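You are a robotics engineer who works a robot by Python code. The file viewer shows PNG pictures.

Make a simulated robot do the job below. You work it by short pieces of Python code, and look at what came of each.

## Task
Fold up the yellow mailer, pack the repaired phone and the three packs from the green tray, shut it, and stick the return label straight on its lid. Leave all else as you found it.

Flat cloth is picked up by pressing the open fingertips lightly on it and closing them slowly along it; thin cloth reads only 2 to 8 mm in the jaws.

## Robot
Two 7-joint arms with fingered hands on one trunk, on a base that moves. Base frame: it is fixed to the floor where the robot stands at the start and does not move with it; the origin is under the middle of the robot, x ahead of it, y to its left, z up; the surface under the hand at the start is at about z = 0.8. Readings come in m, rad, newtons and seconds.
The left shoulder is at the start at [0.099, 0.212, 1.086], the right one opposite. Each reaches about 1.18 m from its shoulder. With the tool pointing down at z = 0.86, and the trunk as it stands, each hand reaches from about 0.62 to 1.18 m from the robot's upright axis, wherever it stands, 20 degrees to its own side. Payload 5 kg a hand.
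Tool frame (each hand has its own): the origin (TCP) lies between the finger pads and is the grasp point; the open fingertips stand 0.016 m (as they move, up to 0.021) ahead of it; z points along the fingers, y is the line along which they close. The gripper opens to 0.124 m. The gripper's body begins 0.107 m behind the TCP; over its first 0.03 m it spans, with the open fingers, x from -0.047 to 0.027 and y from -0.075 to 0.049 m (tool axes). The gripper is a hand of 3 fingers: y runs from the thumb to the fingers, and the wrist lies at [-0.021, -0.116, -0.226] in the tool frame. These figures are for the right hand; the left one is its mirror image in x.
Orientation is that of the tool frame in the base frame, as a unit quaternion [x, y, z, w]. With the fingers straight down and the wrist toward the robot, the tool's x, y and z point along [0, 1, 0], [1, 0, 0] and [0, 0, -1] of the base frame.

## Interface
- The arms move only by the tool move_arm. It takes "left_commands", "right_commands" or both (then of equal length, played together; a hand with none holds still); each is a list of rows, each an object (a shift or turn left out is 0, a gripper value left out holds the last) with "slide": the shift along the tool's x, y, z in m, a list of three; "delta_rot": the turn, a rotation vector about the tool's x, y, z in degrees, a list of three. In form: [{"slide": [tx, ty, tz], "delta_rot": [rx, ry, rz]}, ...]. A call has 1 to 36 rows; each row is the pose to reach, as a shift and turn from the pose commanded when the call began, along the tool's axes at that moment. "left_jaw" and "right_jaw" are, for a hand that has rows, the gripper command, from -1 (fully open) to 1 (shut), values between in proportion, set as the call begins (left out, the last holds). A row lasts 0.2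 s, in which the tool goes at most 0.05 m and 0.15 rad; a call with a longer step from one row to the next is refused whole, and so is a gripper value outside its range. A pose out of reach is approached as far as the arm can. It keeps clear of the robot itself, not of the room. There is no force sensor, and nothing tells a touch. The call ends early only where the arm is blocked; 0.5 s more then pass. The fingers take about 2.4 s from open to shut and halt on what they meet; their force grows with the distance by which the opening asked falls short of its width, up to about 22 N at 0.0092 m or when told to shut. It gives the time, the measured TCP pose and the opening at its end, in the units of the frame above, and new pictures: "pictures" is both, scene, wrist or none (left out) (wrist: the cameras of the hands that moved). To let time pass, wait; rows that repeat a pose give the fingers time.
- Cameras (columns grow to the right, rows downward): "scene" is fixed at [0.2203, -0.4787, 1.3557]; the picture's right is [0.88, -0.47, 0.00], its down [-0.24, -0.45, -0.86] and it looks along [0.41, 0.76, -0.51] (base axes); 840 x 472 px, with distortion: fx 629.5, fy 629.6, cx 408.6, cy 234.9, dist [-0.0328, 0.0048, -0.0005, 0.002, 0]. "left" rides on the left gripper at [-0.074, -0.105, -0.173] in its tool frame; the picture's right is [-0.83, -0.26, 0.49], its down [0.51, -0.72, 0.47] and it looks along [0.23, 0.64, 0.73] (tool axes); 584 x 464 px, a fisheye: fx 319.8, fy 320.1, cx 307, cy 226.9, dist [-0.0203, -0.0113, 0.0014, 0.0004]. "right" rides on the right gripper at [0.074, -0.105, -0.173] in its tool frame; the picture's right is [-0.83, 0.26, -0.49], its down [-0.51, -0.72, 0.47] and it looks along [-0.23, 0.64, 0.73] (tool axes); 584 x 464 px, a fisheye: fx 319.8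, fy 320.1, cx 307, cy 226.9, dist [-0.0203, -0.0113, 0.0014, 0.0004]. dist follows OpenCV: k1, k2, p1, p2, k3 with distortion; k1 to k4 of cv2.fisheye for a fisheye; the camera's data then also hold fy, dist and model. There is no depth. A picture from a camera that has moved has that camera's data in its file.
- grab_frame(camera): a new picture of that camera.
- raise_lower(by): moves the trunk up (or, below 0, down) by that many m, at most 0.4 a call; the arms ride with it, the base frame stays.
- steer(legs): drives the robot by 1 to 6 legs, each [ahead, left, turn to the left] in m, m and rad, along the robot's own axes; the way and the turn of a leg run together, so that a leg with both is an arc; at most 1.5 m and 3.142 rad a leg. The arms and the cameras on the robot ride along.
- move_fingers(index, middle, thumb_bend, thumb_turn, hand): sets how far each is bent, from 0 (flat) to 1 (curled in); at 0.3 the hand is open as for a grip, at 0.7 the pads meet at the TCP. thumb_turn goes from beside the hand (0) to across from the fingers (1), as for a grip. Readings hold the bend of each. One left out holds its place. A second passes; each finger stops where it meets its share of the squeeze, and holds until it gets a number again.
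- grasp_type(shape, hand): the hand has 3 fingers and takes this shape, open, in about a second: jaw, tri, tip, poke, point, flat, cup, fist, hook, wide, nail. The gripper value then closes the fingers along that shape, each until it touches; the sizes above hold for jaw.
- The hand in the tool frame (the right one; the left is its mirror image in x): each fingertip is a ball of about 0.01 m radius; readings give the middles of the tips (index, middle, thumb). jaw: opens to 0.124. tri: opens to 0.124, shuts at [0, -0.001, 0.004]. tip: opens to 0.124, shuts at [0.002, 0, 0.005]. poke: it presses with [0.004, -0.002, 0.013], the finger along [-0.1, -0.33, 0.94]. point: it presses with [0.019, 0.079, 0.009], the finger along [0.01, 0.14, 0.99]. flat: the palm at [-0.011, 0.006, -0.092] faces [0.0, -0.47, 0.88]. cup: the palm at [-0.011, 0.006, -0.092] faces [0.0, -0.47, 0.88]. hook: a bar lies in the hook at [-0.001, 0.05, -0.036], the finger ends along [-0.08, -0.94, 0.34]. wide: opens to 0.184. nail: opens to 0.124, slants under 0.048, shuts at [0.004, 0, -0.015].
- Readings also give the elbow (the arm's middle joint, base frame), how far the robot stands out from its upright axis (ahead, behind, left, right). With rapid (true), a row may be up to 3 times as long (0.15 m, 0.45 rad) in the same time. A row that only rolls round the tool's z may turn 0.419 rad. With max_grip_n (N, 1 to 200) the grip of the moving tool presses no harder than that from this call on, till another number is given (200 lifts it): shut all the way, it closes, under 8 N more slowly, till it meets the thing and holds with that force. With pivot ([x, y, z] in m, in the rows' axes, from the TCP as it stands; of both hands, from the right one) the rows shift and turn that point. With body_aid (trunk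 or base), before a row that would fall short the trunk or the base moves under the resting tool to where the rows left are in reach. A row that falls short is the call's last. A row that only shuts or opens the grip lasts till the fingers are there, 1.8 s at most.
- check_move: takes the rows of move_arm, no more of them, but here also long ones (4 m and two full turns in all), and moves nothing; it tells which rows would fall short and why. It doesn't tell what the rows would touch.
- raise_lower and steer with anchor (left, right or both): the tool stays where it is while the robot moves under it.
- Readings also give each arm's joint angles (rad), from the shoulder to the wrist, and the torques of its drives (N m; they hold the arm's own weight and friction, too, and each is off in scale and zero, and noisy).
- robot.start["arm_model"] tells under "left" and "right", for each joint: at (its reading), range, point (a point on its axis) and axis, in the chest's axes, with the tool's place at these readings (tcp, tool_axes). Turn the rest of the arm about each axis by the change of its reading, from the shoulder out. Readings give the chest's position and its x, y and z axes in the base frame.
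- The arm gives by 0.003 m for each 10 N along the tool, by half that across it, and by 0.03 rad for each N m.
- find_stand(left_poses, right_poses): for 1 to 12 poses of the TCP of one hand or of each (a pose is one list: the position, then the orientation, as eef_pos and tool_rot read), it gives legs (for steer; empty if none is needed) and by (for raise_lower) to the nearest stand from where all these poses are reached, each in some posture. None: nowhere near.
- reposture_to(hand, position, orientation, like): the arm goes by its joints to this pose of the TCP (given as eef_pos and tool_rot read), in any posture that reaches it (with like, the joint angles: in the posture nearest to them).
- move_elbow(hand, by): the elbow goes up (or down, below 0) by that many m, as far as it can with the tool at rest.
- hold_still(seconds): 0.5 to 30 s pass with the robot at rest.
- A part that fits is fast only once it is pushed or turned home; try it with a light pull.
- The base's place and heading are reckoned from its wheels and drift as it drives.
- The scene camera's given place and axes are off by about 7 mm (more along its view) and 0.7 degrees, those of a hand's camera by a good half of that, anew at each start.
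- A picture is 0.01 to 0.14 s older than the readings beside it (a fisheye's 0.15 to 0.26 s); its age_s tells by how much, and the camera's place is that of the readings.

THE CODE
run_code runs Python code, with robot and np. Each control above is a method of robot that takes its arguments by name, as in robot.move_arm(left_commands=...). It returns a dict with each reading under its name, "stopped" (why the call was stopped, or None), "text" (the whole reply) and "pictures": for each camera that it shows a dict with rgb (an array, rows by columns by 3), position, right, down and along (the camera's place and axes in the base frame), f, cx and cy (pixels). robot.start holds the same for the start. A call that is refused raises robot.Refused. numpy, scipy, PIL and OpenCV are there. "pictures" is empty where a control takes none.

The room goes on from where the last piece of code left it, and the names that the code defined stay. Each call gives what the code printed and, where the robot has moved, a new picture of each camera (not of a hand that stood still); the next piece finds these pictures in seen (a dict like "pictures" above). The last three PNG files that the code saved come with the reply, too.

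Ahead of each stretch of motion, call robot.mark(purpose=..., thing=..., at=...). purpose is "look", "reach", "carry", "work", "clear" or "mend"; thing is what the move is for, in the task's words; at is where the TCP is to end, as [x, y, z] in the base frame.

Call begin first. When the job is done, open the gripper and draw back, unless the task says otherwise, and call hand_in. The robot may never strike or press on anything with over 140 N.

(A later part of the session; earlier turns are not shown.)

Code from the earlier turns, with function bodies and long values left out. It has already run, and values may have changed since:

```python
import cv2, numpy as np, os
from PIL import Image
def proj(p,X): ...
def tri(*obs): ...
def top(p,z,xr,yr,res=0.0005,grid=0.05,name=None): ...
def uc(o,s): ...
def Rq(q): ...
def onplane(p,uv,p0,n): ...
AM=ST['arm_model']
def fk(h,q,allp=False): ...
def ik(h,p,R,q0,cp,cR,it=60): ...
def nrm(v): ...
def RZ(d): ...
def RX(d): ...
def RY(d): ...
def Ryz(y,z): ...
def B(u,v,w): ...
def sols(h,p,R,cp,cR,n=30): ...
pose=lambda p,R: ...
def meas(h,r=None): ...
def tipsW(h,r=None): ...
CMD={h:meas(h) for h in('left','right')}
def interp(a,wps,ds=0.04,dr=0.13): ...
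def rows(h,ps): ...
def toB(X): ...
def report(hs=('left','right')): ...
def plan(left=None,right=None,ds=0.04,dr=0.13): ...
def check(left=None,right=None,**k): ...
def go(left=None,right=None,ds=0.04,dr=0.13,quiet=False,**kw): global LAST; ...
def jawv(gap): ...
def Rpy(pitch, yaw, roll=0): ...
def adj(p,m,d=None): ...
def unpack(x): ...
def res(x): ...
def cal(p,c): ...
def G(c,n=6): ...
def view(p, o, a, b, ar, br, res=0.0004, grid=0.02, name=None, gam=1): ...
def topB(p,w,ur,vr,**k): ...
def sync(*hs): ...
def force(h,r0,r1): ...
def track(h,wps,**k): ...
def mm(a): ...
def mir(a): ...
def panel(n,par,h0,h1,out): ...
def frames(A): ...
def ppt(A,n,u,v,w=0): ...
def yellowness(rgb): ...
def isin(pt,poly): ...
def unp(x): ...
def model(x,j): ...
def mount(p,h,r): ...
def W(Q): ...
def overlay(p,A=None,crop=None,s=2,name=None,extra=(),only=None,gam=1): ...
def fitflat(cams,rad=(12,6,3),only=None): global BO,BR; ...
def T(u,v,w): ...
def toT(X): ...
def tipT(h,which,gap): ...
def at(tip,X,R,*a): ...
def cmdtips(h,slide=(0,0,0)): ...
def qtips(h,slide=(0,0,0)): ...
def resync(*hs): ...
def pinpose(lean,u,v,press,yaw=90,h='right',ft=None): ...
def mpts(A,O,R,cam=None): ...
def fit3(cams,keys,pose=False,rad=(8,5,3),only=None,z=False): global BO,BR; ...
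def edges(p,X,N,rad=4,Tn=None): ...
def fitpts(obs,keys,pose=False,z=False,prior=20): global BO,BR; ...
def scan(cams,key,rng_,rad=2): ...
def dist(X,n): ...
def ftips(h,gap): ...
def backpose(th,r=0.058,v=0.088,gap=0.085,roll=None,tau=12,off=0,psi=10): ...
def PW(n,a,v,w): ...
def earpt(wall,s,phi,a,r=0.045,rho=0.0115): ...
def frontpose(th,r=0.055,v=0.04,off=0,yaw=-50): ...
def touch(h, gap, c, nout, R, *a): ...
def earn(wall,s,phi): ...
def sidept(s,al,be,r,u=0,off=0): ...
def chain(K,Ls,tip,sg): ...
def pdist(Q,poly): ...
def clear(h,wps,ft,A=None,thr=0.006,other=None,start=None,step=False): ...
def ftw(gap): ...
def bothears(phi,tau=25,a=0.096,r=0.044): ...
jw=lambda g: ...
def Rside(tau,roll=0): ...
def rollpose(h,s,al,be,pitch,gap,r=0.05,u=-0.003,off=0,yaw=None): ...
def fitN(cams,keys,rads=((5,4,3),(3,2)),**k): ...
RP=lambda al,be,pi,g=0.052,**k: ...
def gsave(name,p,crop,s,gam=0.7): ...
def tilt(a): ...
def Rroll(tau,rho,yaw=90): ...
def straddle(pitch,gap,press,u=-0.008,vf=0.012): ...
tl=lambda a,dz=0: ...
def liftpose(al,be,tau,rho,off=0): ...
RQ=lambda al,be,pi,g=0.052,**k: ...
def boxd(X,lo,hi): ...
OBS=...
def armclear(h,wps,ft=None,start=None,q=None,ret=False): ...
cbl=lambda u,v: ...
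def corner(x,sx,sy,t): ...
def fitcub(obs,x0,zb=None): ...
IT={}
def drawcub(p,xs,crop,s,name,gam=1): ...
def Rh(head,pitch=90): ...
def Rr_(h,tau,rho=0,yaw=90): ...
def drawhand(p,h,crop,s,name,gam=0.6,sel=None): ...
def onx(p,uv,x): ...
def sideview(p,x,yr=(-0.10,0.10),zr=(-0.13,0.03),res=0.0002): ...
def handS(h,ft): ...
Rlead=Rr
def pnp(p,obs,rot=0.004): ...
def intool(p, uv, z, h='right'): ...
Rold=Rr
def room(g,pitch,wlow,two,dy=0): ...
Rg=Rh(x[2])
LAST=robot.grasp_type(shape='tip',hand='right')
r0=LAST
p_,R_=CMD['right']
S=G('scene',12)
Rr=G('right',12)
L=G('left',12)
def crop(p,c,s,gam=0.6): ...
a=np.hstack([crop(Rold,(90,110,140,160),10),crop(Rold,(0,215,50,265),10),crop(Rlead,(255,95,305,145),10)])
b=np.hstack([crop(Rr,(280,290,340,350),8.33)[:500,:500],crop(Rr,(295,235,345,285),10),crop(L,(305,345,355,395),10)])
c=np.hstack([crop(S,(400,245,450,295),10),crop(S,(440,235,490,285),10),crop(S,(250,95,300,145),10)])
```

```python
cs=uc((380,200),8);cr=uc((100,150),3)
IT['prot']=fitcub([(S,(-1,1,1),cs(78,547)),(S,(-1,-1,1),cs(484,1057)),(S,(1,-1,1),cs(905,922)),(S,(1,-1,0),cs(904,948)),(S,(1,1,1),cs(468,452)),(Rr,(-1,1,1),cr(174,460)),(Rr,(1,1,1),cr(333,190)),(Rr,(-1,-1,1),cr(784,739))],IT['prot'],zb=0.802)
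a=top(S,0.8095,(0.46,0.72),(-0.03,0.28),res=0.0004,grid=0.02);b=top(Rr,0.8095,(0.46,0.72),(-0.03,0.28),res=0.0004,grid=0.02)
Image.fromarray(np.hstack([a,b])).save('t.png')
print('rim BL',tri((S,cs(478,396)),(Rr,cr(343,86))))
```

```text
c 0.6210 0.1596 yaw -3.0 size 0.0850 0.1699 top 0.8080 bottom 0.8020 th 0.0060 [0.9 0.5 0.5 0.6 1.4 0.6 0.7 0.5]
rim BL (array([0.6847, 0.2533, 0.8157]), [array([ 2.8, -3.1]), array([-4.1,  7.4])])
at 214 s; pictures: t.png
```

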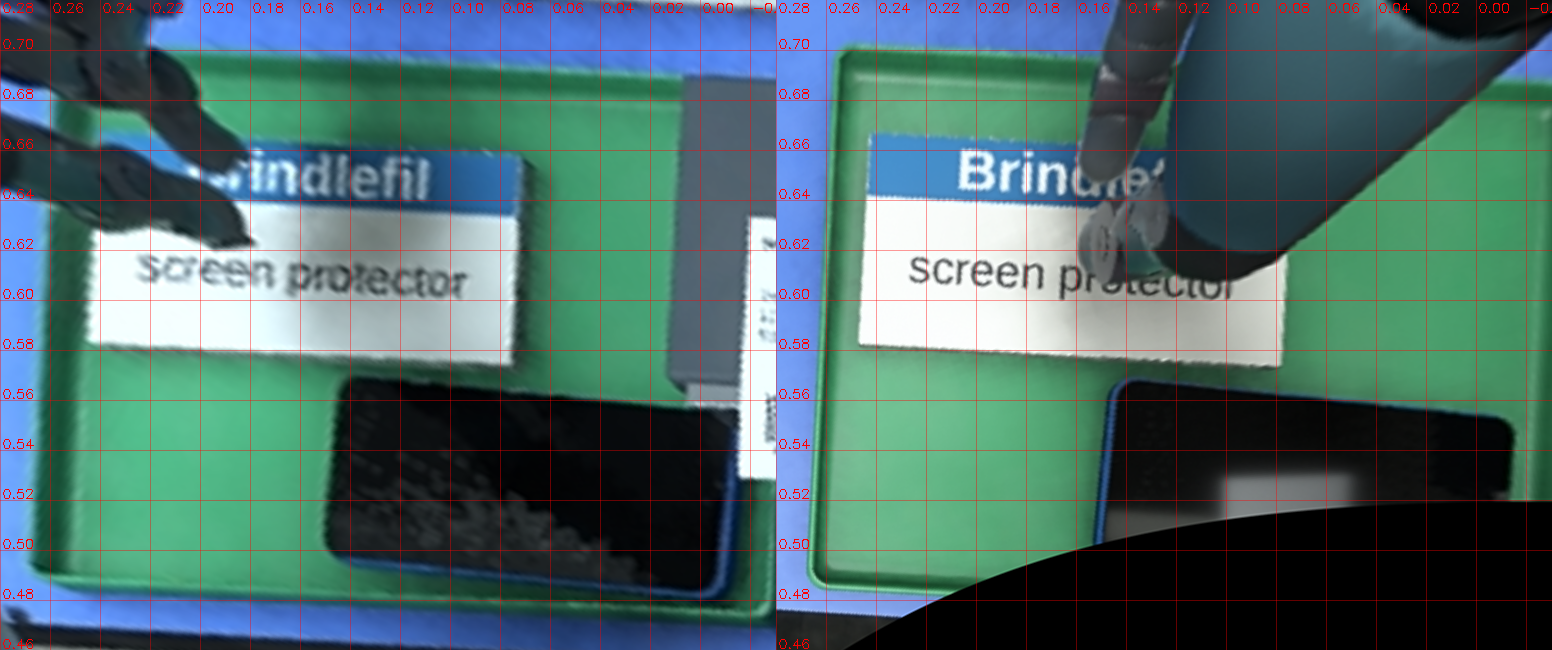

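```python
import inspect, time
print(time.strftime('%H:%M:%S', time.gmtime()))
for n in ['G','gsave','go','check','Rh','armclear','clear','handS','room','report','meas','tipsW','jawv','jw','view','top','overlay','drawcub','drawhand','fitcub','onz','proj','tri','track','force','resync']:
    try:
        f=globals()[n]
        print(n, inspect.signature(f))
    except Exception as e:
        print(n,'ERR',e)
print(IT)
print(CMD)
ps=G('scene'); pr=G('right'); pl=G('left')
gsave('s',ps); gsave('r',pr); gsave('l',pl)
```

```text
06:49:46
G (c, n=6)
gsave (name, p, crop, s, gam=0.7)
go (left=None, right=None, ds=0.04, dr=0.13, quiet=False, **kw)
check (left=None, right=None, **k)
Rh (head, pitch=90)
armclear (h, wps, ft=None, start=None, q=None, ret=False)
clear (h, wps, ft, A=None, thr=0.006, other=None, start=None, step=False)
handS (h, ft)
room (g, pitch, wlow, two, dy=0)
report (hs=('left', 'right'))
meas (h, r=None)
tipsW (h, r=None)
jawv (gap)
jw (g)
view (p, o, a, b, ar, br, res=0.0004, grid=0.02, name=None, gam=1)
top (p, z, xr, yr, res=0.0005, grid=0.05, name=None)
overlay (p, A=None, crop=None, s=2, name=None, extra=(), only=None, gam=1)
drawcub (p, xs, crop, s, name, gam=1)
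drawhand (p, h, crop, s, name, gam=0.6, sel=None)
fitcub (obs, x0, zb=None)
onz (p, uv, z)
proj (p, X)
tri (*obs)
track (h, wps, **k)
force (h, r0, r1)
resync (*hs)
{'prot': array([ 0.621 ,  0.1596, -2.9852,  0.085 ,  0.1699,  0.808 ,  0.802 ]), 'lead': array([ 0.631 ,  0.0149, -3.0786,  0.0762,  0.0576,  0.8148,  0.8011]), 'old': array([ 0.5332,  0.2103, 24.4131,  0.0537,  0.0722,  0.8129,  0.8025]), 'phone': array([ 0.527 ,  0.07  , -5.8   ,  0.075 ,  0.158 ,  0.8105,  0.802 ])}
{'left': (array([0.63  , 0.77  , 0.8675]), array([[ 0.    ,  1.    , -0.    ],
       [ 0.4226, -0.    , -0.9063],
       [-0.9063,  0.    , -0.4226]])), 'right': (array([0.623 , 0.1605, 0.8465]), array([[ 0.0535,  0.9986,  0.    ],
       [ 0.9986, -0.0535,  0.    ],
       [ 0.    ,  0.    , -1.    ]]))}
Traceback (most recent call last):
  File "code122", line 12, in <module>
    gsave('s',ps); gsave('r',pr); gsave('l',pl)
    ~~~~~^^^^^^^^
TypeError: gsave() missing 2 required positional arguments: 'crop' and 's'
at 214 s; pictures: none, as the robot has not moved
```

```python
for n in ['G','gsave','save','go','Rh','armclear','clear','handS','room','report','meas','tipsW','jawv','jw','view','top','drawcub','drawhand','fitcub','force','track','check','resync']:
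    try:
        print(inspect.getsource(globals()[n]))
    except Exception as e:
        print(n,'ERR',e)
gsave('s',ps,(0,0,840,472),1.5,1); gsave('r',pr,(0,0,584,464),2); gsave('l',pl,(0,0,584,464),2)
```

```text
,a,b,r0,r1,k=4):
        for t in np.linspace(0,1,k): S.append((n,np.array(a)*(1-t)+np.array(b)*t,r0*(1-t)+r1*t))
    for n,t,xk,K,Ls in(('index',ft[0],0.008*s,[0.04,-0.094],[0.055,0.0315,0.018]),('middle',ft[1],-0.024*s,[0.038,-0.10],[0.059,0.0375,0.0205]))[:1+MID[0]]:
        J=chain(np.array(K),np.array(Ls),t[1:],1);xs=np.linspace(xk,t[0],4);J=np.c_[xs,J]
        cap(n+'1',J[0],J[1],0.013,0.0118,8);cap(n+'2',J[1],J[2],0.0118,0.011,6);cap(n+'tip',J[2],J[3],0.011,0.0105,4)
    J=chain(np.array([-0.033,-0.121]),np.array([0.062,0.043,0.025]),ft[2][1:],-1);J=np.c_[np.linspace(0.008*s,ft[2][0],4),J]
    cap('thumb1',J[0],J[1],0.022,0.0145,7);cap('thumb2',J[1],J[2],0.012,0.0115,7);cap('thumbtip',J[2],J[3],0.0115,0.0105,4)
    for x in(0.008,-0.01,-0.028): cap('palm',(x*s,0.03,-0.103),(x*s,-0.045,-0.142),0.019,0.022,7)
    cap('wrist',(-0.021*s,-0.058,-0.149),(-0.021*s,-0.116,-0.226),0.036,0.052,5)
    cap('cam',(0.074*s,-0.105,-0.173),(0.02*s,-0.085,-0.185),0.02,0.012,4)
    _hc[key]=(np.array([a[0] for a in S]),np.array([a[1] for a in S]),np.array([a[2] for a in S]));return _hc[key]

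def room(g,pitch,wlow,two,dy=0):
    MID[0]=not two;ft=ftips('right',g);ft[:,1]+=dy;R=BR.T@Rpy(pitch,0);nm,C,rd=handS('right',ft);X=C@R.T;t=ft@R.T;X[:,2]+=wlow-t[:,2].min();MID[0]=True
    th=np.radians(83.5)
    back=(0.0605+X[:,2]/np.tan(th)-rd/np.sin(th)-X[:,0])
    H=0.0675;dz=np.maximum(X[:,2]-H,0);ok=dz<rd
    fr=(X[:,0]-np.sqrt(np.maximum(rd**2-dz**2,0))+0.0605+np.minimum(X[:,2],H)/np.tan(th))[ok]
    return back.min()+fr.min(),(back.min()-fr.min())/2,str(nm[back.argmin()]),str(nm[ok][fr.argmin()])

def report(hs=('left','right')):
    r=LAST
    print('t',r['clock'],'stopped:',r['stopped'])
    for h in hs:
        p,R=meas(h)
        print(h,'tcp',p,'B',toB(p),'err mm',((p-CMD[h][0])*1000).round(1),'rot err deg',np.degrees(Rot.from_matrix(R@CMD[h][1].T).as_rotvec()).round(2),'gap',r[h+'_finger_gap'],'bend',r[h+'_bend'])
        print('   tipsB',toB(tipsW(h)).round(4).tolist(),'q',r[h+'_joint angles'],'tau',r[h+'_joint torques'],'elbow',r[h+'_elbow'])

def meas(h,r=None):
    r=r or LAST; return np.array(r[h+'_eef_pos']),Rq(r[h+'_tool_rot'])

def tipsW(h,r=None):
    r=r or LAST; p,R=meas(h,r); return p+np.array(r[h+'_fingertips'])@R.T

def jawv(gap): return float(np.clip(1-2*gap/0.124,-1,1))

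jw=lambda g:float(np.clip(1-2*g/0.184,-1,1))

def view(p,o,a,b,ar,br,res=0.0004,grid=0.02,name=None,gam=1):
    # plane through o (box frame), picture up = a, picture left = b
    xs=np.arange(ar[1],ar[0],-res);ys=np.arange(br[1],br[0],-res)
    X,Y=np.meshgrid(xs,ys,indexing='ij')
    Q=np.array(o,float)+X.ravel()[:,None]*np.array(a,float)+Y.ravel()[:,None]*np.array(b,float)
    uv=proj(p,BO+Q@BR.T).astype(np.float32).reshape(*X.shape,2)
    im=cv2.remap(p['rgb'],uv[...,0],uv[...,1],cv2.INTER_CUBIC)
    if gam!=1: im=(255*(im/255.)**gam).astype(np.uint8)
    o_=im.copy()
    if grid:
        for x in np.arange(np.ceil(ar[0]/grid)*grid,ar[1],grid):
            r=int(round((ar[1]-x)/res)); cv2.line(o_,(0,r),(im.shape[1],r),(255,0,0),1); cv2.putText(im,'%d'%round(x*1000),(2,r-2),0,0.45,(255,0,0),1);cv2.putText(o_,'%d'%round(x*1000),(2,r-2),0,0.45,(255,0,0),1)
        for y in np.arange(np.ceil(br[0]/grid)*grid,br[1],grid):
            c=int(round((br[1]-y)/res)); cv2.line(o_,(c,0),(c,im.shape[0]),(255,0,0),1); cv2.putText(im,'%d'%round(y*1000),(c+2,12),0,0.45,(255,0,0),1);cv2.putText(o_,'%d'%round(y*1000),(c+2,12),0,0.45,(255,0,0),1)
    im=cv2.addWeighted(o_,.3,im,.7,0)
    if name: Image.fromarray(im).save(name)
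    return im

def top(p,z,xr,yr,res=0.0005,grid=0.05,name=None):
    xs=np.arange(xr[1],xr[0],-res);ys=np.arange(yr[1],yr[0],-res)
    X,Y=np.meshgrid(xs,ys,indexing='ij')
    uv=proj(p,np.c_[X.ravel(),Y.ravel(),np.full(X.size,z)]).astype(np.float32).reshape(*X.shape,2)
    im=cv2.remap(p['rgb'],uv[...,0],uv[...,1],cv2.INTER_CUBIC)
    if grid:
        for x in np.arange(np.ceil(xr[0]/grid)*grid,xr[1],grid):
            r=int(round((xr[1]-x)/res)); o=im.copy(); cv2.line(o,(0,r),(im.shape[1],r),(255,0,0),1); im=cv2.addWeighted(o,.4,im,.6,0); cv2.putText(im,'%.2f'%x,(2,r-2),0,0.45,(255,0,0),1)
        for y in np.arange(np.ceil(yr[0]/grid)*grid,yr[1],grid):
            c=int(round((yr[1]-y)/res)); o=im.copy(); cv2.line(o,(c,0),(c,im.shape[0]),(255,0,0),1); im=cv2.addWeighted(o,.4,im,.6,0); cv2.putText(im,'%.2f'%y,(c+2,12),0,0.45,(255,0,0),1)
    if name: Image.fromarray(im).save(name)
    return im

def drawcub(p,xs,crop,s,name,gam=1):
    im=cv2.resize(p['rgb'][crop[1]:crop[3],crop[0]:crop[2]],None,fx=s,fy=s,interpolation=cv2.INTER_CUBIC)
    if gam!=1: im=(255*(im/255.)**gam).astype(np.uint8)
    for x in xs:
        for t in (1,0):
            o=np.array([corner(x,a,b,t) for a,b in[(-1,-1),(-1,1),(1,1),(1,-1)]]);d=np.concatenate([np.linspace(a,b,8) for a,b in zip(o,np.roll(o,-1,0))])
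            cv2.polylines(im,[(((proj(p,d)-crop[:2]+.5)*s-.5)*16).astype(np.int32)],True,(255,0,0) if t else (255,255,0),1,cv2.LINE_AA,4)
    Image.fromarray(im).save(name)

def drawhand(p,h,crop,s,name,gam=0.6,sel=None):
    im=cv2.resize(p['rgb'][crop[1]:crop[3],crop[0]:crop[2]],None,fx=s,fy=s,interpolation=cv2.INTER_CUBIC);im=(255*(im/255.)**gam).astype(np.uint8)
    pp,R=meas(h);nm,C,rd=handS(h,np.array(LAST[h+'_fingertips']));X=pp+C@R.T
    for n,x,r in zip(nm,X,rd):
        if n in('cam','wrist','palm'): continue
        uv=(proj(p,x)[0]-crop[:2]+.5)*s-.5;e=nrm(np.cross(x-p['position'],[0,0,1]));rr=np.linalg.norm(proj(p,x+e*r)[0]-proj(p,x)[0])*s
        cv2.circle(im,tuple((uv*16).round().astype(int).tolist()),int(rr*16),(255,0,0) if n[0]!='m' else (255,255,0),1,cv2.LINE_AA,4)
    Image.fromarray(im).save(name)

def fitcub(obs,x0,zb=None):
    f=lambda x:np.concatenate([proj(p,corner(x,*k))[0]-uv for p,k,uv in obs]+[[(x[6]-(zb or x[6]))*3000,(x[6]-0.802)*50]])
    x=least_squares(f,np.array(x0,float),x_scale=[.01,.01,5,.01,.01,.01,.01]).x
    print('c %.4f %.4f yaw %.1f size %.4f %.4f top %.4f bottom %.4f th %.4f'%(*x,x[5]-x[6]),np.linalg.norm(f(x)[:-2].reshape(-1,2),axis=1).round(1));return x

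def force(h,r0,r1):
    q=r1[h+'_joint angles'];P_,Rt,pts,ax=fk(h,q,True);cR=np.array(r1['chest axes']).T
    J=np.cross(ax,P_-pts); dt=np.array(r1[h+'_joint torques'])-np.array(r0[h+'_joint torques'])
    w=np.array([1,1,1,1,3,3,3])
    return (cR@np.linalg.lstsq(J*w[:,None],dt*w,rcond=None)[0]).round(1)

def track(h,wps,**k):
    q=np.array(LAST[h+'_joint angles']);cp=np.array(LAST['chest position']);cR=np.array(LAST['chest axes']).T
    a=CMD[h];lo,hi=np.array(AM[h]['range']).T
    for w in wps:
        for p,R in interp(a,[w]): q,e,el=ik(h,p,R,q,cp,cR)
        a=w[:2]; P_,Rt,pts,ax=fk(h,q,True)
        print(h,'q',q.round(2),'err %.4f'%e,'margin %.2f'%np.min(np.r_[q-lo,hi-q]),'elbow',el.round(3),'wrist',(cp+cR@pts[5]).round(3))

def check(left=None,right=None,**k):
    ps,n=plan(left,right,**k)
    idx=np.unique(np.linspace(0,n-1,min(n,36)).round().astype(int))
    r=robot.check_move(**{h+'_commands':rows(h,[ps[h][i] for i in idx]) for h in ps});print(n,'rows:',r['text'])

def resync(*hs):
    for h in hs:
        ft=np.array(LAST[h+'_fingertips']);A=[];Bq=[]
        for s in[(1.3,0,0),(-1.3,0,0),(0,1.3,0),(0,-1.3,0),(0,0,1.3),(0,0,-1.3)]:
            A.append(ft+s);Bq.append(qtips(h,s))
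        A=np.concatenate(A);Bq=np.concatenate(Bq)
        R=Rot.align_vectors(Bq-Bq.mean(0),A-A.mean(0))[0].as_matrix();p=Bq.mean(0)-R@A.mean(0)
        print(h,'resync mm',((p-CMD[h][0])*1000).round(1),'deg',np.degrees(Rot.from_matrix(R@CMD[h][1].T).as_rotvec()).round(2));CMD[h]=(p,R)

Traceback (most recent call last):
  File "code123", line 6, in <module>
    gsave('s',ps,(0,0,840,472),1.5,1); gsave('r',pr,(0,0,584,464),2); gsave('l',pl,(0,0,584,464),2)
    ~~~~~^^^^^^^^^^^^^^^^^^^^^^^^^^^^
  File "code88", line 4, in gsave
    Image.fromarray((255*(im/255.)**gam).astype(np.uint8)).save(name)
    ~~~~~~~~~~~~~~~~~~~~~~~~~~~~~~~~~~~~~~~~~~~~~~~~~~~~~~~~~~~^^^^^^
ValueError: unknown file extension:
at 214 s; pictures: none, as the robot has not moved
```

```python
gsave('s.png',ps,(0,0,840,472),1.5,1); gsave('r.png',pr,(0,0,584,464),2); gsave('l.png',pl,(0,0,584,464),2)
```

```text
at 214 s; pictures: s.png, r.png, l.png
```

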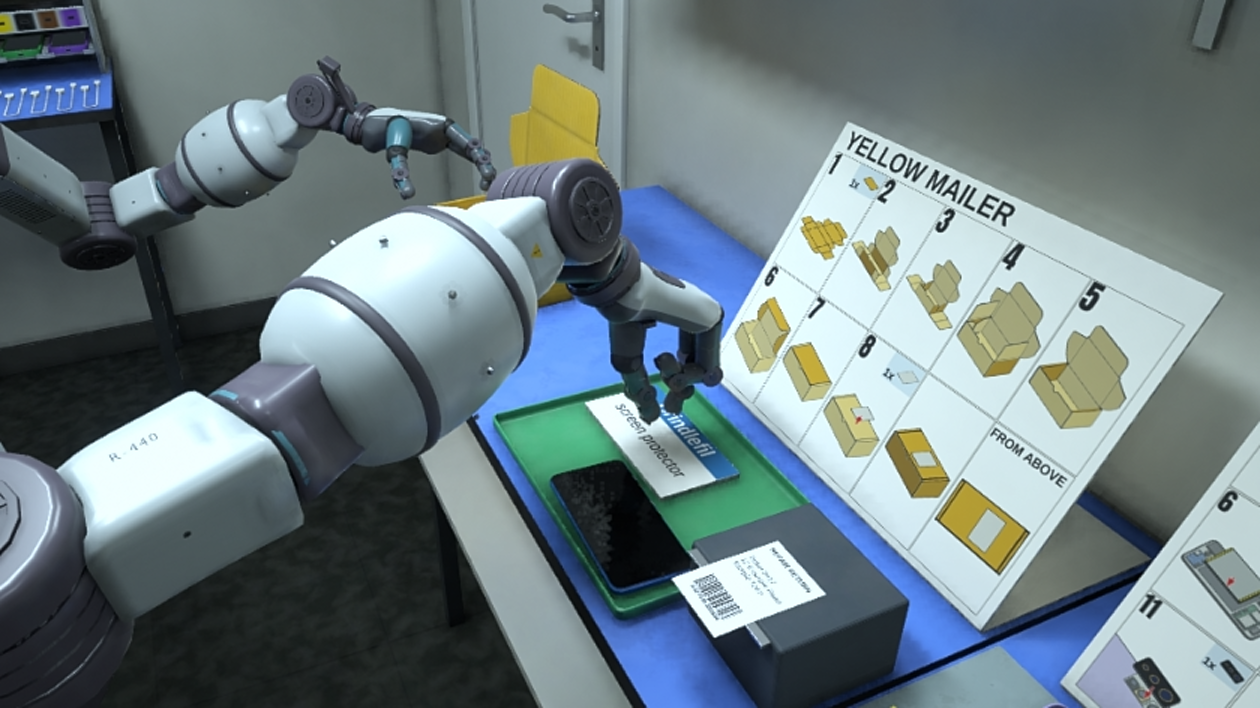

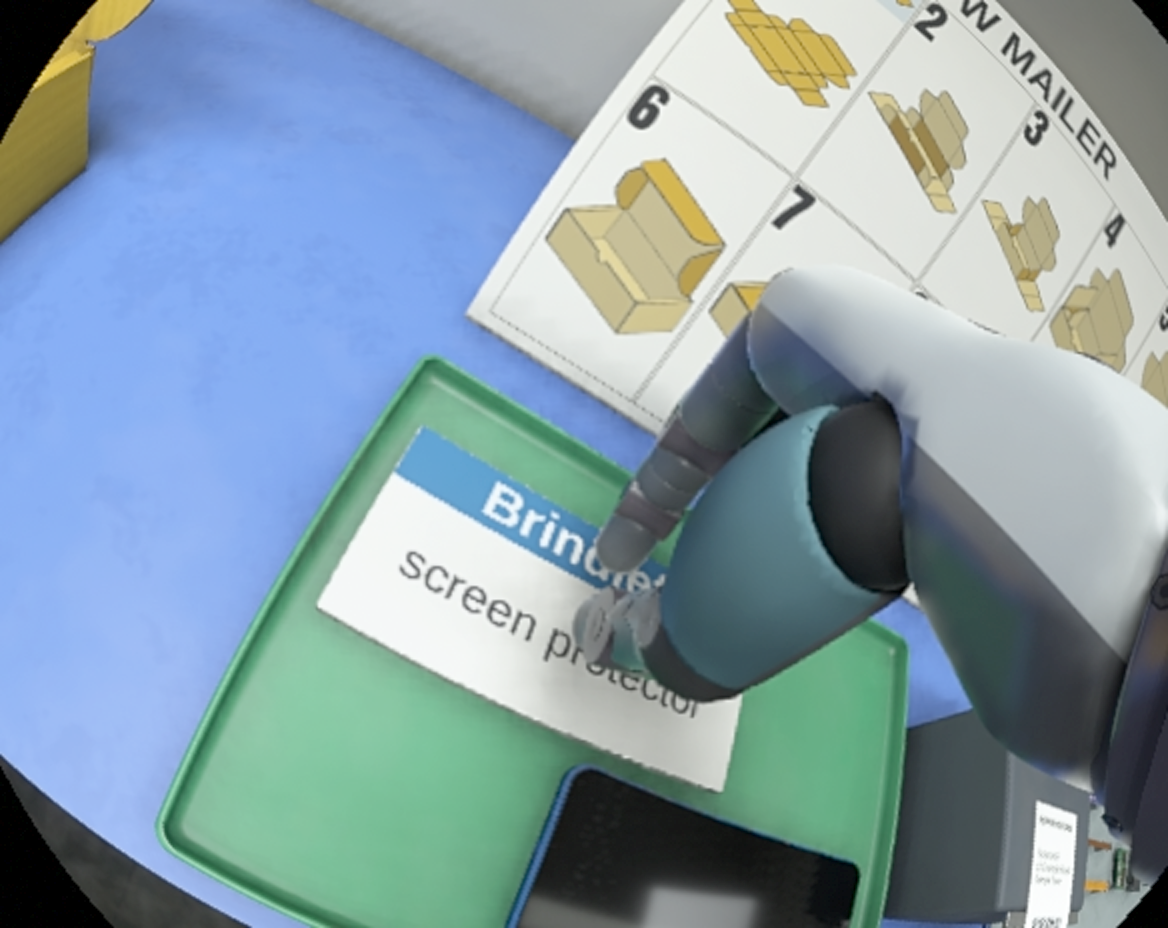

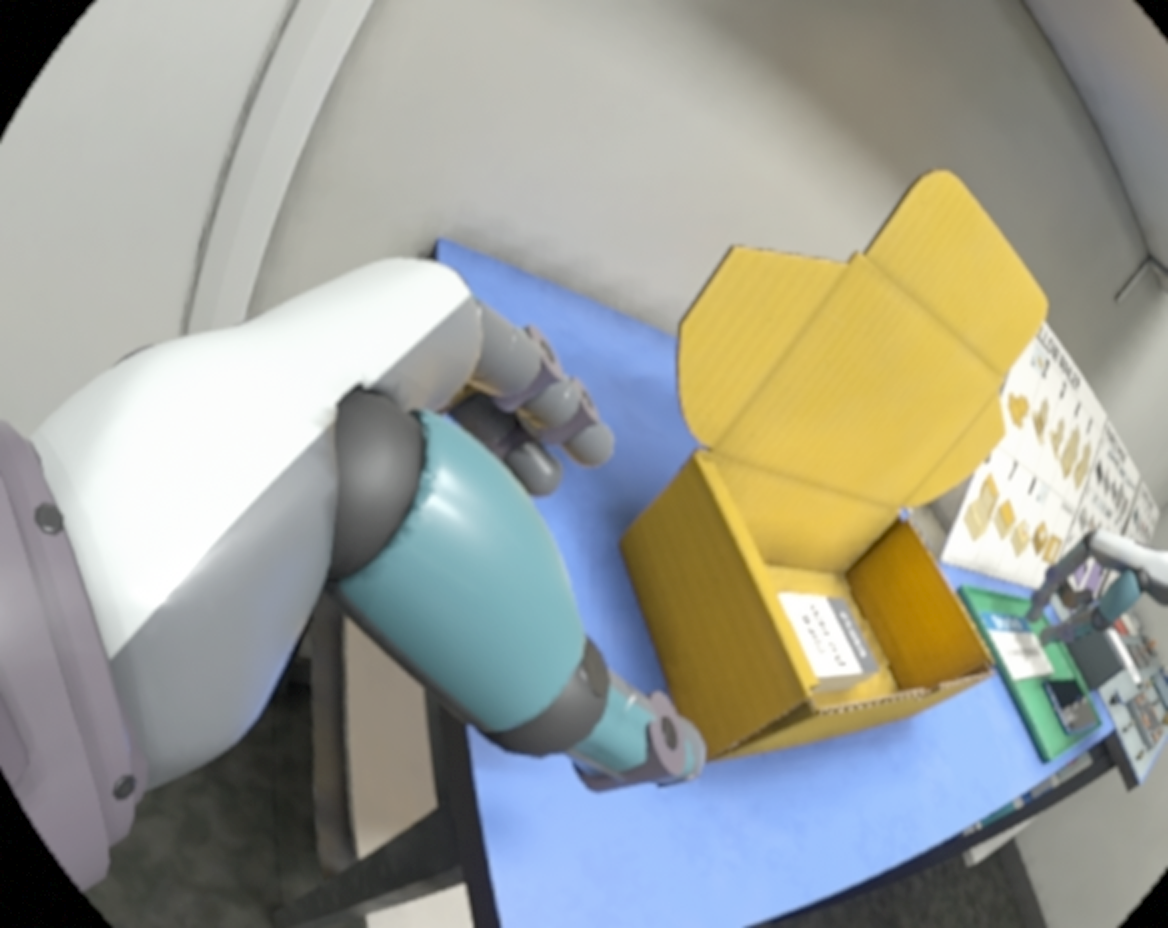

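```python
drawcub(pr,[IT['prot'],IT['phone']],(60,160,480,464),3,'r.png',0.9)
drawcub(ps,[IT['prot'],IT['phone']],(320,240,560,420),5,'s.png',0.9)
top(pr,0.808,(0.47,0.73),(-0.05,0.29),0.0003,0.02,'t.png');
print(OBS)
print(LAST['right_fingertips'],LAST['right_bend'],LAST['right_joint angles'])
print(AM['right']['range'])
```

```text
{'tray': ((0.48, -0.04, 0.8), (0.71, 0.27, 0.817)), 'printer': ((0.515, -0.17, 0.8), (0.66, -0.038, 0.895)), 'card': ((0.745, -0.25, 0.8), (0.9, 0.25, 1.07)), 'pack': ((0.495, 0.165, 0.8), (0.58, 0.25, 0.825))}
[[0.0007, 0.0313, 0.0042], [-0.0133, -0.0054, -0.0569], [0.0003, -0.033, 0.0027]] [0.56, 0.93, 0.55, 1.0] [1.412, 1.304, -0.672, 1.869, 1.094, -1.187, 0.559]
[[-1.15192, 2.96706], [-0.40143, 2.56563], [-2.56563, 2.56563], [0.03491, 2.51327], [-2.86234, 2.86234], [-2.00713, 2.00713], [-3.00197, 3.00197]]
at 214 s; pictures: r.png, s.png, t.png
```

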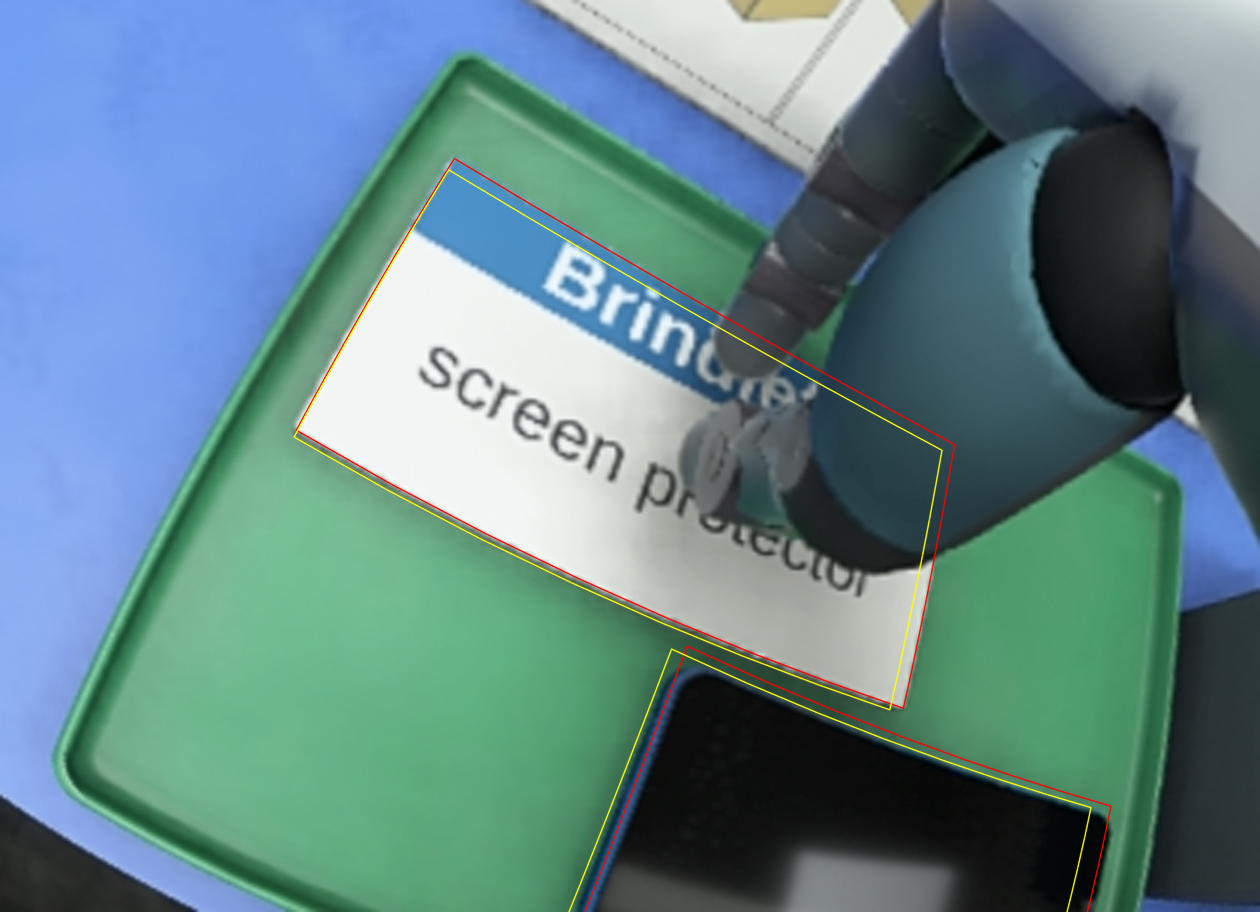

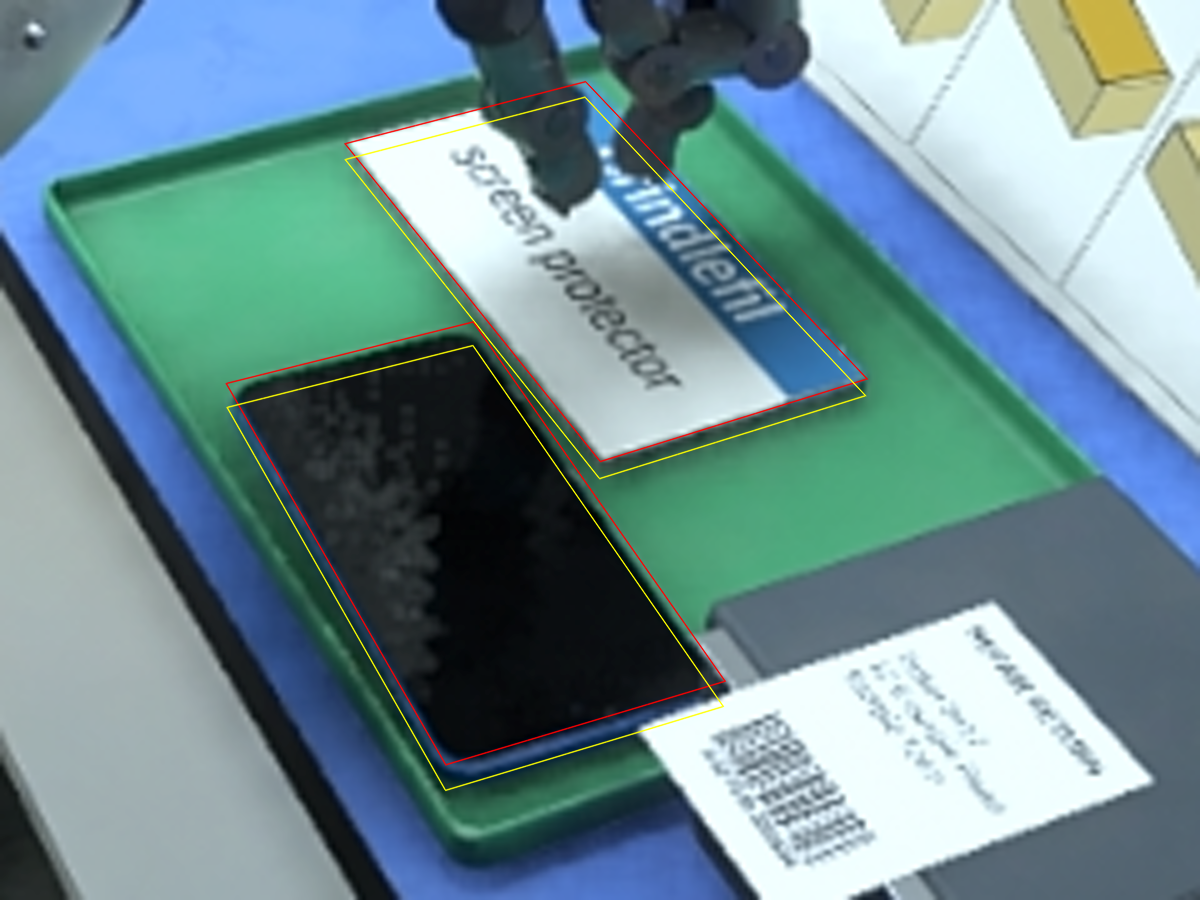

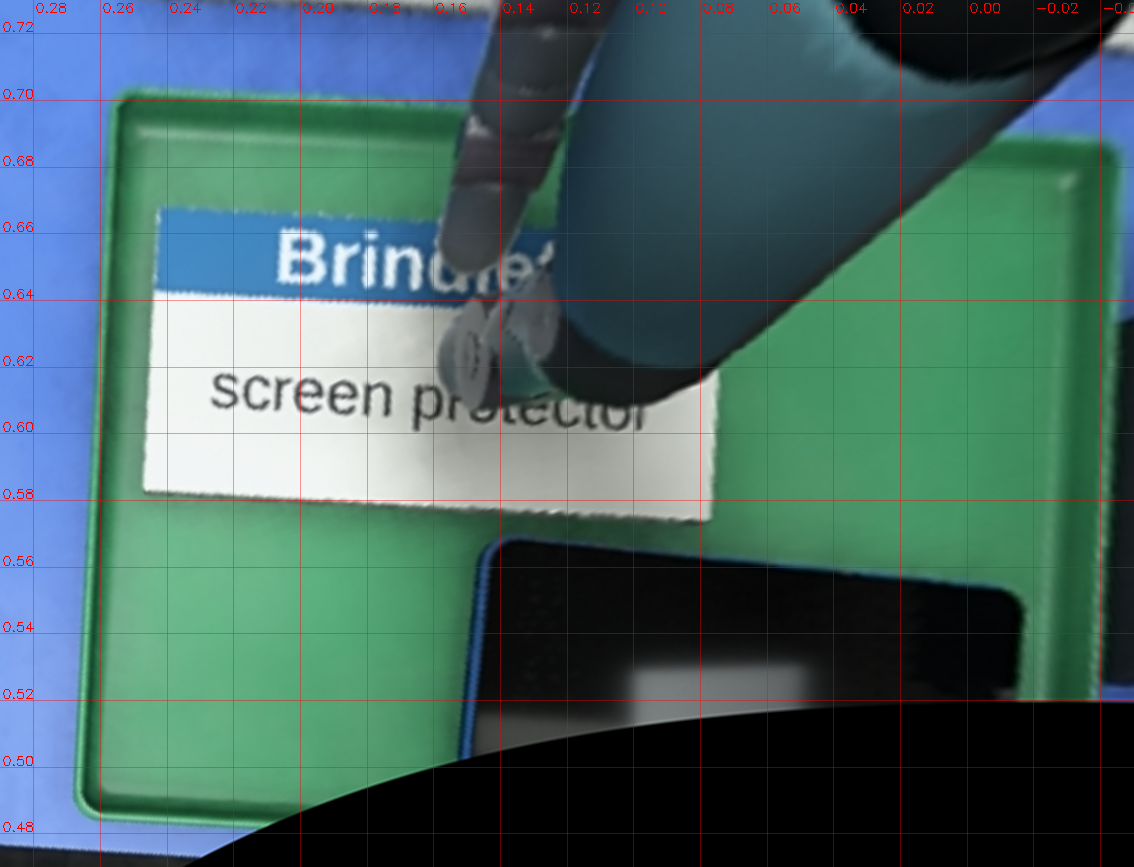

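```python
gsave('s.png',ps,(410,280,510,350),12,0.8)
tipP=np.array([0.019,0.078,-0.001])
for hd in (-3,-30,-45,-60,-75,-90):
    R=Rh(hd,90); p=np.array([0.6165,0.06,0.8125])-R@tipP
    print(hd,p.round(3)); track('right',[(p+[0,0,0.03],R),(p,R)])
```

```text
-3 [0.538 0.045 0.812]
right q [ 1.24  1.67 -0.71  1.87  1.38 -0.84  0.4 ] err 0.0000 margin 0.64 elbow [-0.013 -0.042  1.119] wrist [0.421 0.03  1.067]
right q [ 1.21  1.66 -0.74  1.87  1.34 -0.79  0.42] err 0.0000 margin 0.64 elbow [-0.01  -0.042  1.113] wrist [0.421 0.03  1.037]
-30 [0.539 0.083 0.812]
right q [ 1.28  1.56 -0.68  2.02  0.98 -1.21  1.1 ] err 0.0000 margin 0.49 elbow [ 0.017 -0.041  1.079] wrist [0.429 0.122 1.067]
right q [ 1.25  1.55 -0.71  2.01  0.94 -1.16  1.13] err 0.0000 margin 0.50 elbow [ 0.018 -0.041  1.074] wrist [0.429 0.122 1.037]
-45 [0.548 0.102 0.812]
right q [ 1.34  1.43 -0.68  2.03  0.86 -1.5   1.34] err 0.0000 margin 0.48 elbow [ 0.058 -0.033  1.034] wrist [0.451 0.168 1.067]
right q [ 1.3   1.42 -0.7   2.03  0.82 -1.45  1.37] err 0.0000 margin 0.48 elbow [ 0.056 -0.033  1.029] wrist [0.451 0.168 1.037]
-60 [0.561 0.118 0.812]
right q [ 1.41  1.28 -0.69  2.    0.77 -1.77  1.53] err 0.0000 margin 0.23 elbow [ 0.109 -0.015  0.991] wrist [0.485 0.208 1.067]
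right q [ 1.37  1.28 -0.71  2.    0.74 -1.73  1.56] err 0.0000 margin 0.28 elbow [ 0.105 -0.014  0.985] wrist [0.485 0.208 1.037]
-75 [0.578 0.13  0.812]
right q [ 1.47  1.14 -0.7   1.92  0.69 -2.    1.7 ] err 0.0000 margin 0.00 elbow [0.161 0.013 0.958] wrist [0.527 0.237 1.067]
right q [ 1.43  1.14 -0.72  1.92  0.67 -1.96  1.73] err 0.0000 margin 0.05 elbow [0.155 0.013 0.95 ] wrist [0.527 0.237 1.037]
-90 [0.598 0.138 0.812]
right q [ 1.93  1.14 -1.27  1.8   0.91 -2.01  2.07] err 0.0021 margin 0.00 elbow [0.203 0.017 1.034] wrist [0.576 0.254 1.067]
right q [ 1.9   1.14 -1.28  1.8   0.9  -1.97  2.09] err 0.0000 margin 0.04 elbow [0.202 0.018 1.025] wrist [0.576 0.254 1.037]
at 214 s; pictures: s.png
```

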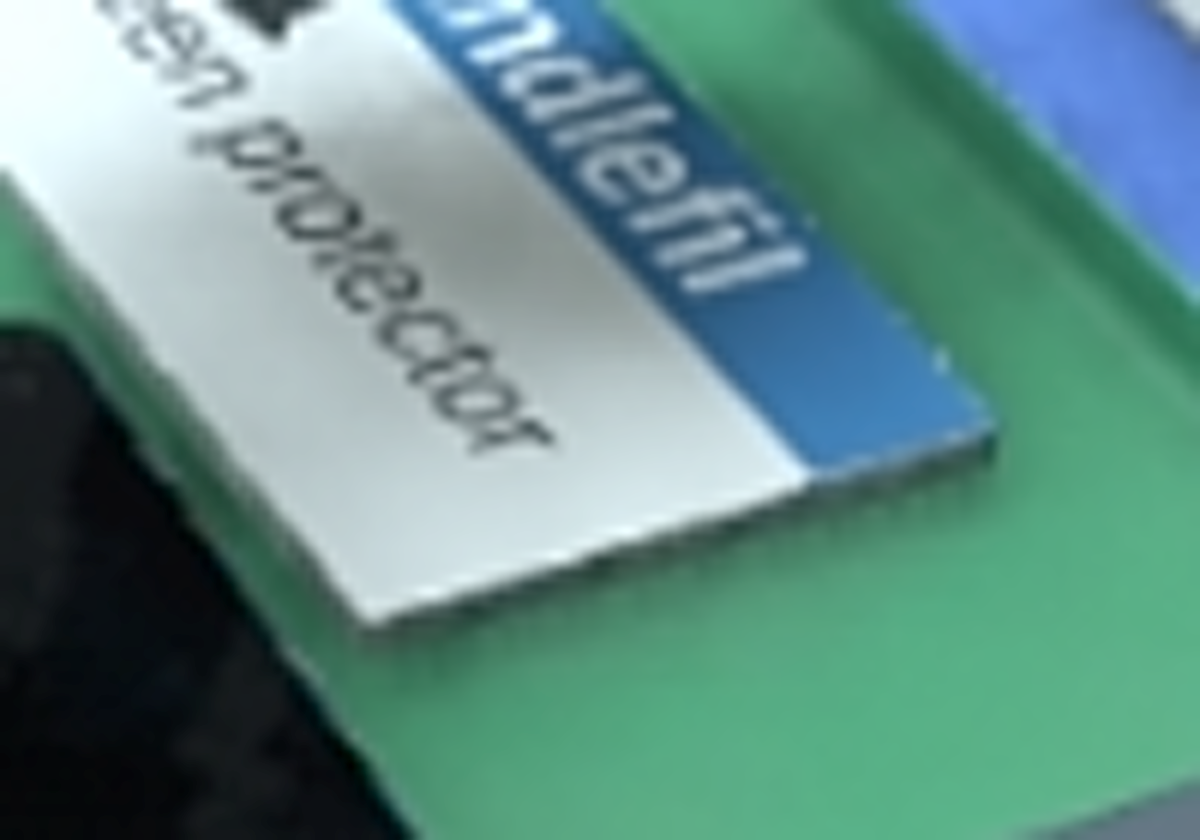

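```python
robot.mark(purpose='mend',thing='screen protector pack',at=[0.565,0.118,0.814])
LAST=robot.grasp_type(shape='point',hand='right')
report(['right']); print(LAST['right_fingertips'])
```

```text
t 215.7 stopped: None
right tcp [0.6237 0.1609 0.8472] B [-0.0107 -0.4208  0.0447] err mm [0.7 0.4 0.7] rot err deg [-0.08 -0.08 -0.01] gap 0.0 bend [0.26, 0.96, 0.97, 0.61]
   tipsB [[0.071, -0.4042, 0.0476], [-0.0216, -0.4336, 0.1076], [0.0286, -0.3983, 0.076]] q [1.412, 1.304, -0.672, 1.871, 1.094, -1.185, 0.559] tau [25.89, 25.68, 17.34, 0.8, -0.13, 0.9, -0.18] elbow [0.0998, -0.021, 1.0003]
[[0.0197, 0.081, -0.0028], [-0.0133, -0.0103, -0.0629], [0.024, 0.0385, -0.0313]]
at 216 s; pictures: scene, right
```

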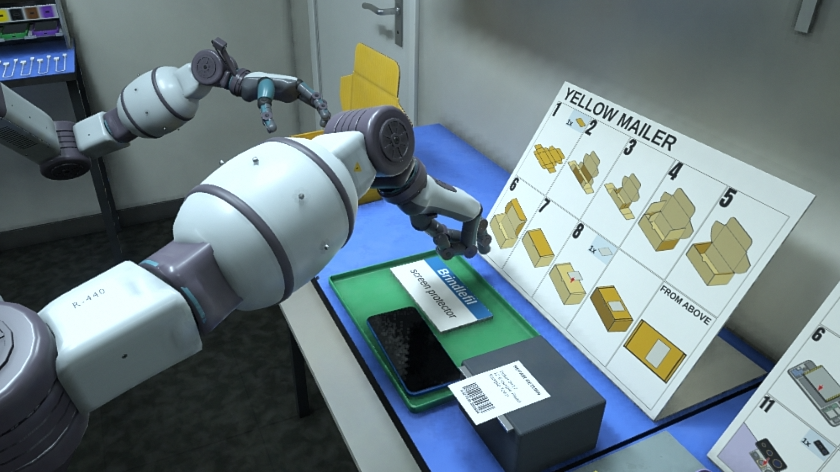

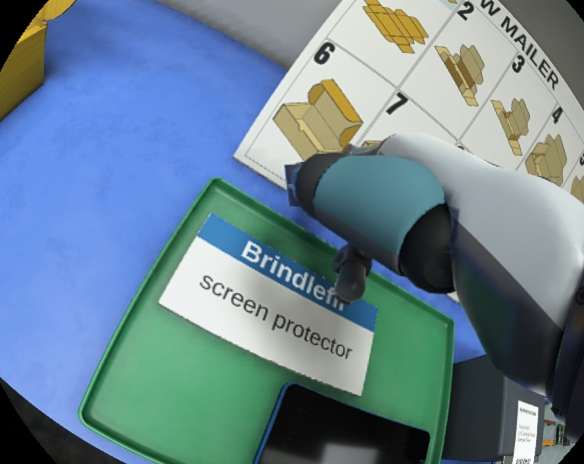

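```python
tipP=np.array([0.0197,0.081,-0.0028])
RP=Rh(-62,90)
def tp(x,y,z,R=RP): return (np.array([x,y,z])-R@tipP,R)
wps=[tp(0.6135,0.058,0.832),tp(0.6135,0.058,0.816)+(0.008,),tp(0.6135,0.058,0.8125)+(0.002,)]
track('right',wps+[tp(0.615,0.08,0.812),tp(0.615,0.083,0.834),tp(0.535,0.095,0.834)])
check(right=wps)
armclear('right',wps,np.array(LAST['right_fingertips']))
```

```text
right q [ 1.39  1.27 -0.69  2.    0.75 -1.79  1.57] err 0.0000 margin 0.22 elbow [ 0.11  -0.013  0.986] wrist [0.485 0.212 1.055]
right q [ 1.37  1.27 -0.7   2.    0.74 -1.76  1.59] err 0.0001 margin 0.24 elbow [ 0.108 -0.013  0.982] wrist [0.485 0.212 1.039]
right q [ 1.37  1.27 -0.71  2.    0.74 -1.76  1.59] err 0.0000 margin 0.25 elbow [ 0.107 -0.013  0.982] wrist [0.485 0.212 1.035]
right q [ 1.38  1.23 -0.72  2.02  0.72 -1.8   1.61] err 0.0000 margin 0.20 elbow [ 0.12  -0.007  0.971] wrist [0.486 0.234 1.035]
right q [ 1.41  1.23 -0.7   2.03  0.74 -1.84  1.6 ] err 0.0000 margin 0.17 elbow [ 0.125 -0.006  0.975] wrist [0.486 0.237 1.057]
right q [ 1.3   1.4  -0.67  2.23  0.83 -1.81  1.74] err 0.0000 margin 0.20 elbow [ 0.065 -0.03   1.02 ] wrist [0.406 0.249 1.057]
12 rows: every row is in reach
right fingertips at the last pose, as now bent (base frame): [[0.613, 0.057, 0.813], [0.541, 0.122, 0.873], [0.597, 0.097, 0.841]]
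right {'tray': (-10, 'indextip', 12), 'printer': (82, 'index2', 11), 'card': (33, 'index2', 0), 'pack': (35, 'thumb2', 14), 'table': (2, 'indextip', 14)} margin 0.22 err 0.0001 q [ 1.36  1.27 -0.71  2.    0.73 -1.76  1.59]
at 216 s; pictures: scene
```

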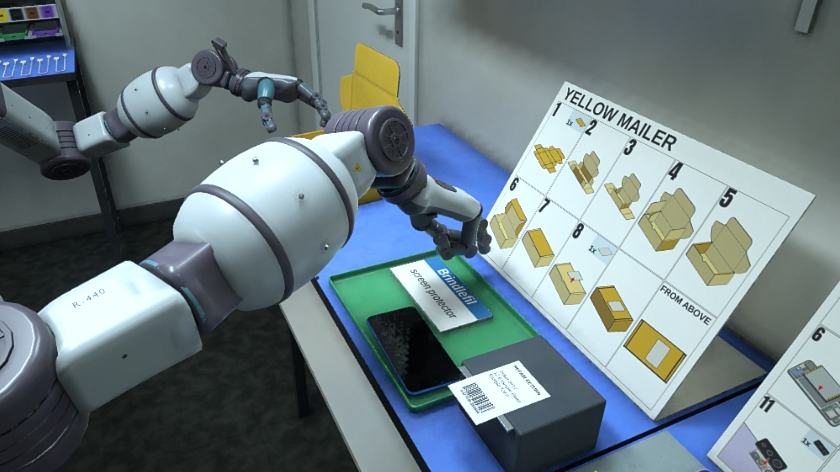

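```python
go(right=wps)
r_a=LAST
print(tipsW('right'),LAST['right_fingertips'])
ps=G('scene');pr=G('right')
gsave('s.png',ps,(410,260,530,350),10,0.7)
print(proj(ps,tipsW('right')[0]),(proj(ps,tipsW('right')[0])-[410,260])*10)
```

```text
t 218.3 stopped: None
right tcp [0.5569 0.1213 0.8114] B [-0.0769 -0.4615  0.0089] err mm [-1.2  1.   1.7] rot err deg [ 0.03 -0.11 -0.23] gap 0.1189 bend [0.28, 1.0, 1.0, 0.87]
   tipsB [[-0.0229, -0.5195, 0.0091], [-0.0929, -0.4599, 0.079], [-0.0381, -0.4831, 0.0423]] q [1.365, 1.269, -0.71, 2.0, 0.733, -1.758, 1.597] tau [23.67, 25.73, 14.29, 1.4, -0.71, -0.17, -0.13] elbow [0.1069, -0.0133, 0.9865]
[[0.6099 0.0624 0.8116]
 [0.5409 0.1231 0.8815]
 [0.5953 0.0991 0.8448]] [[0.0195, 0.0768, -0.0001], [-0.0132, -0.009, -0.0701], [0.0237, 0.0376, -0.0333]]
[[467.7778 327.8933]] [[577.7781 678.9334]]
at 218 s; pictures: scene, right, s.png
```

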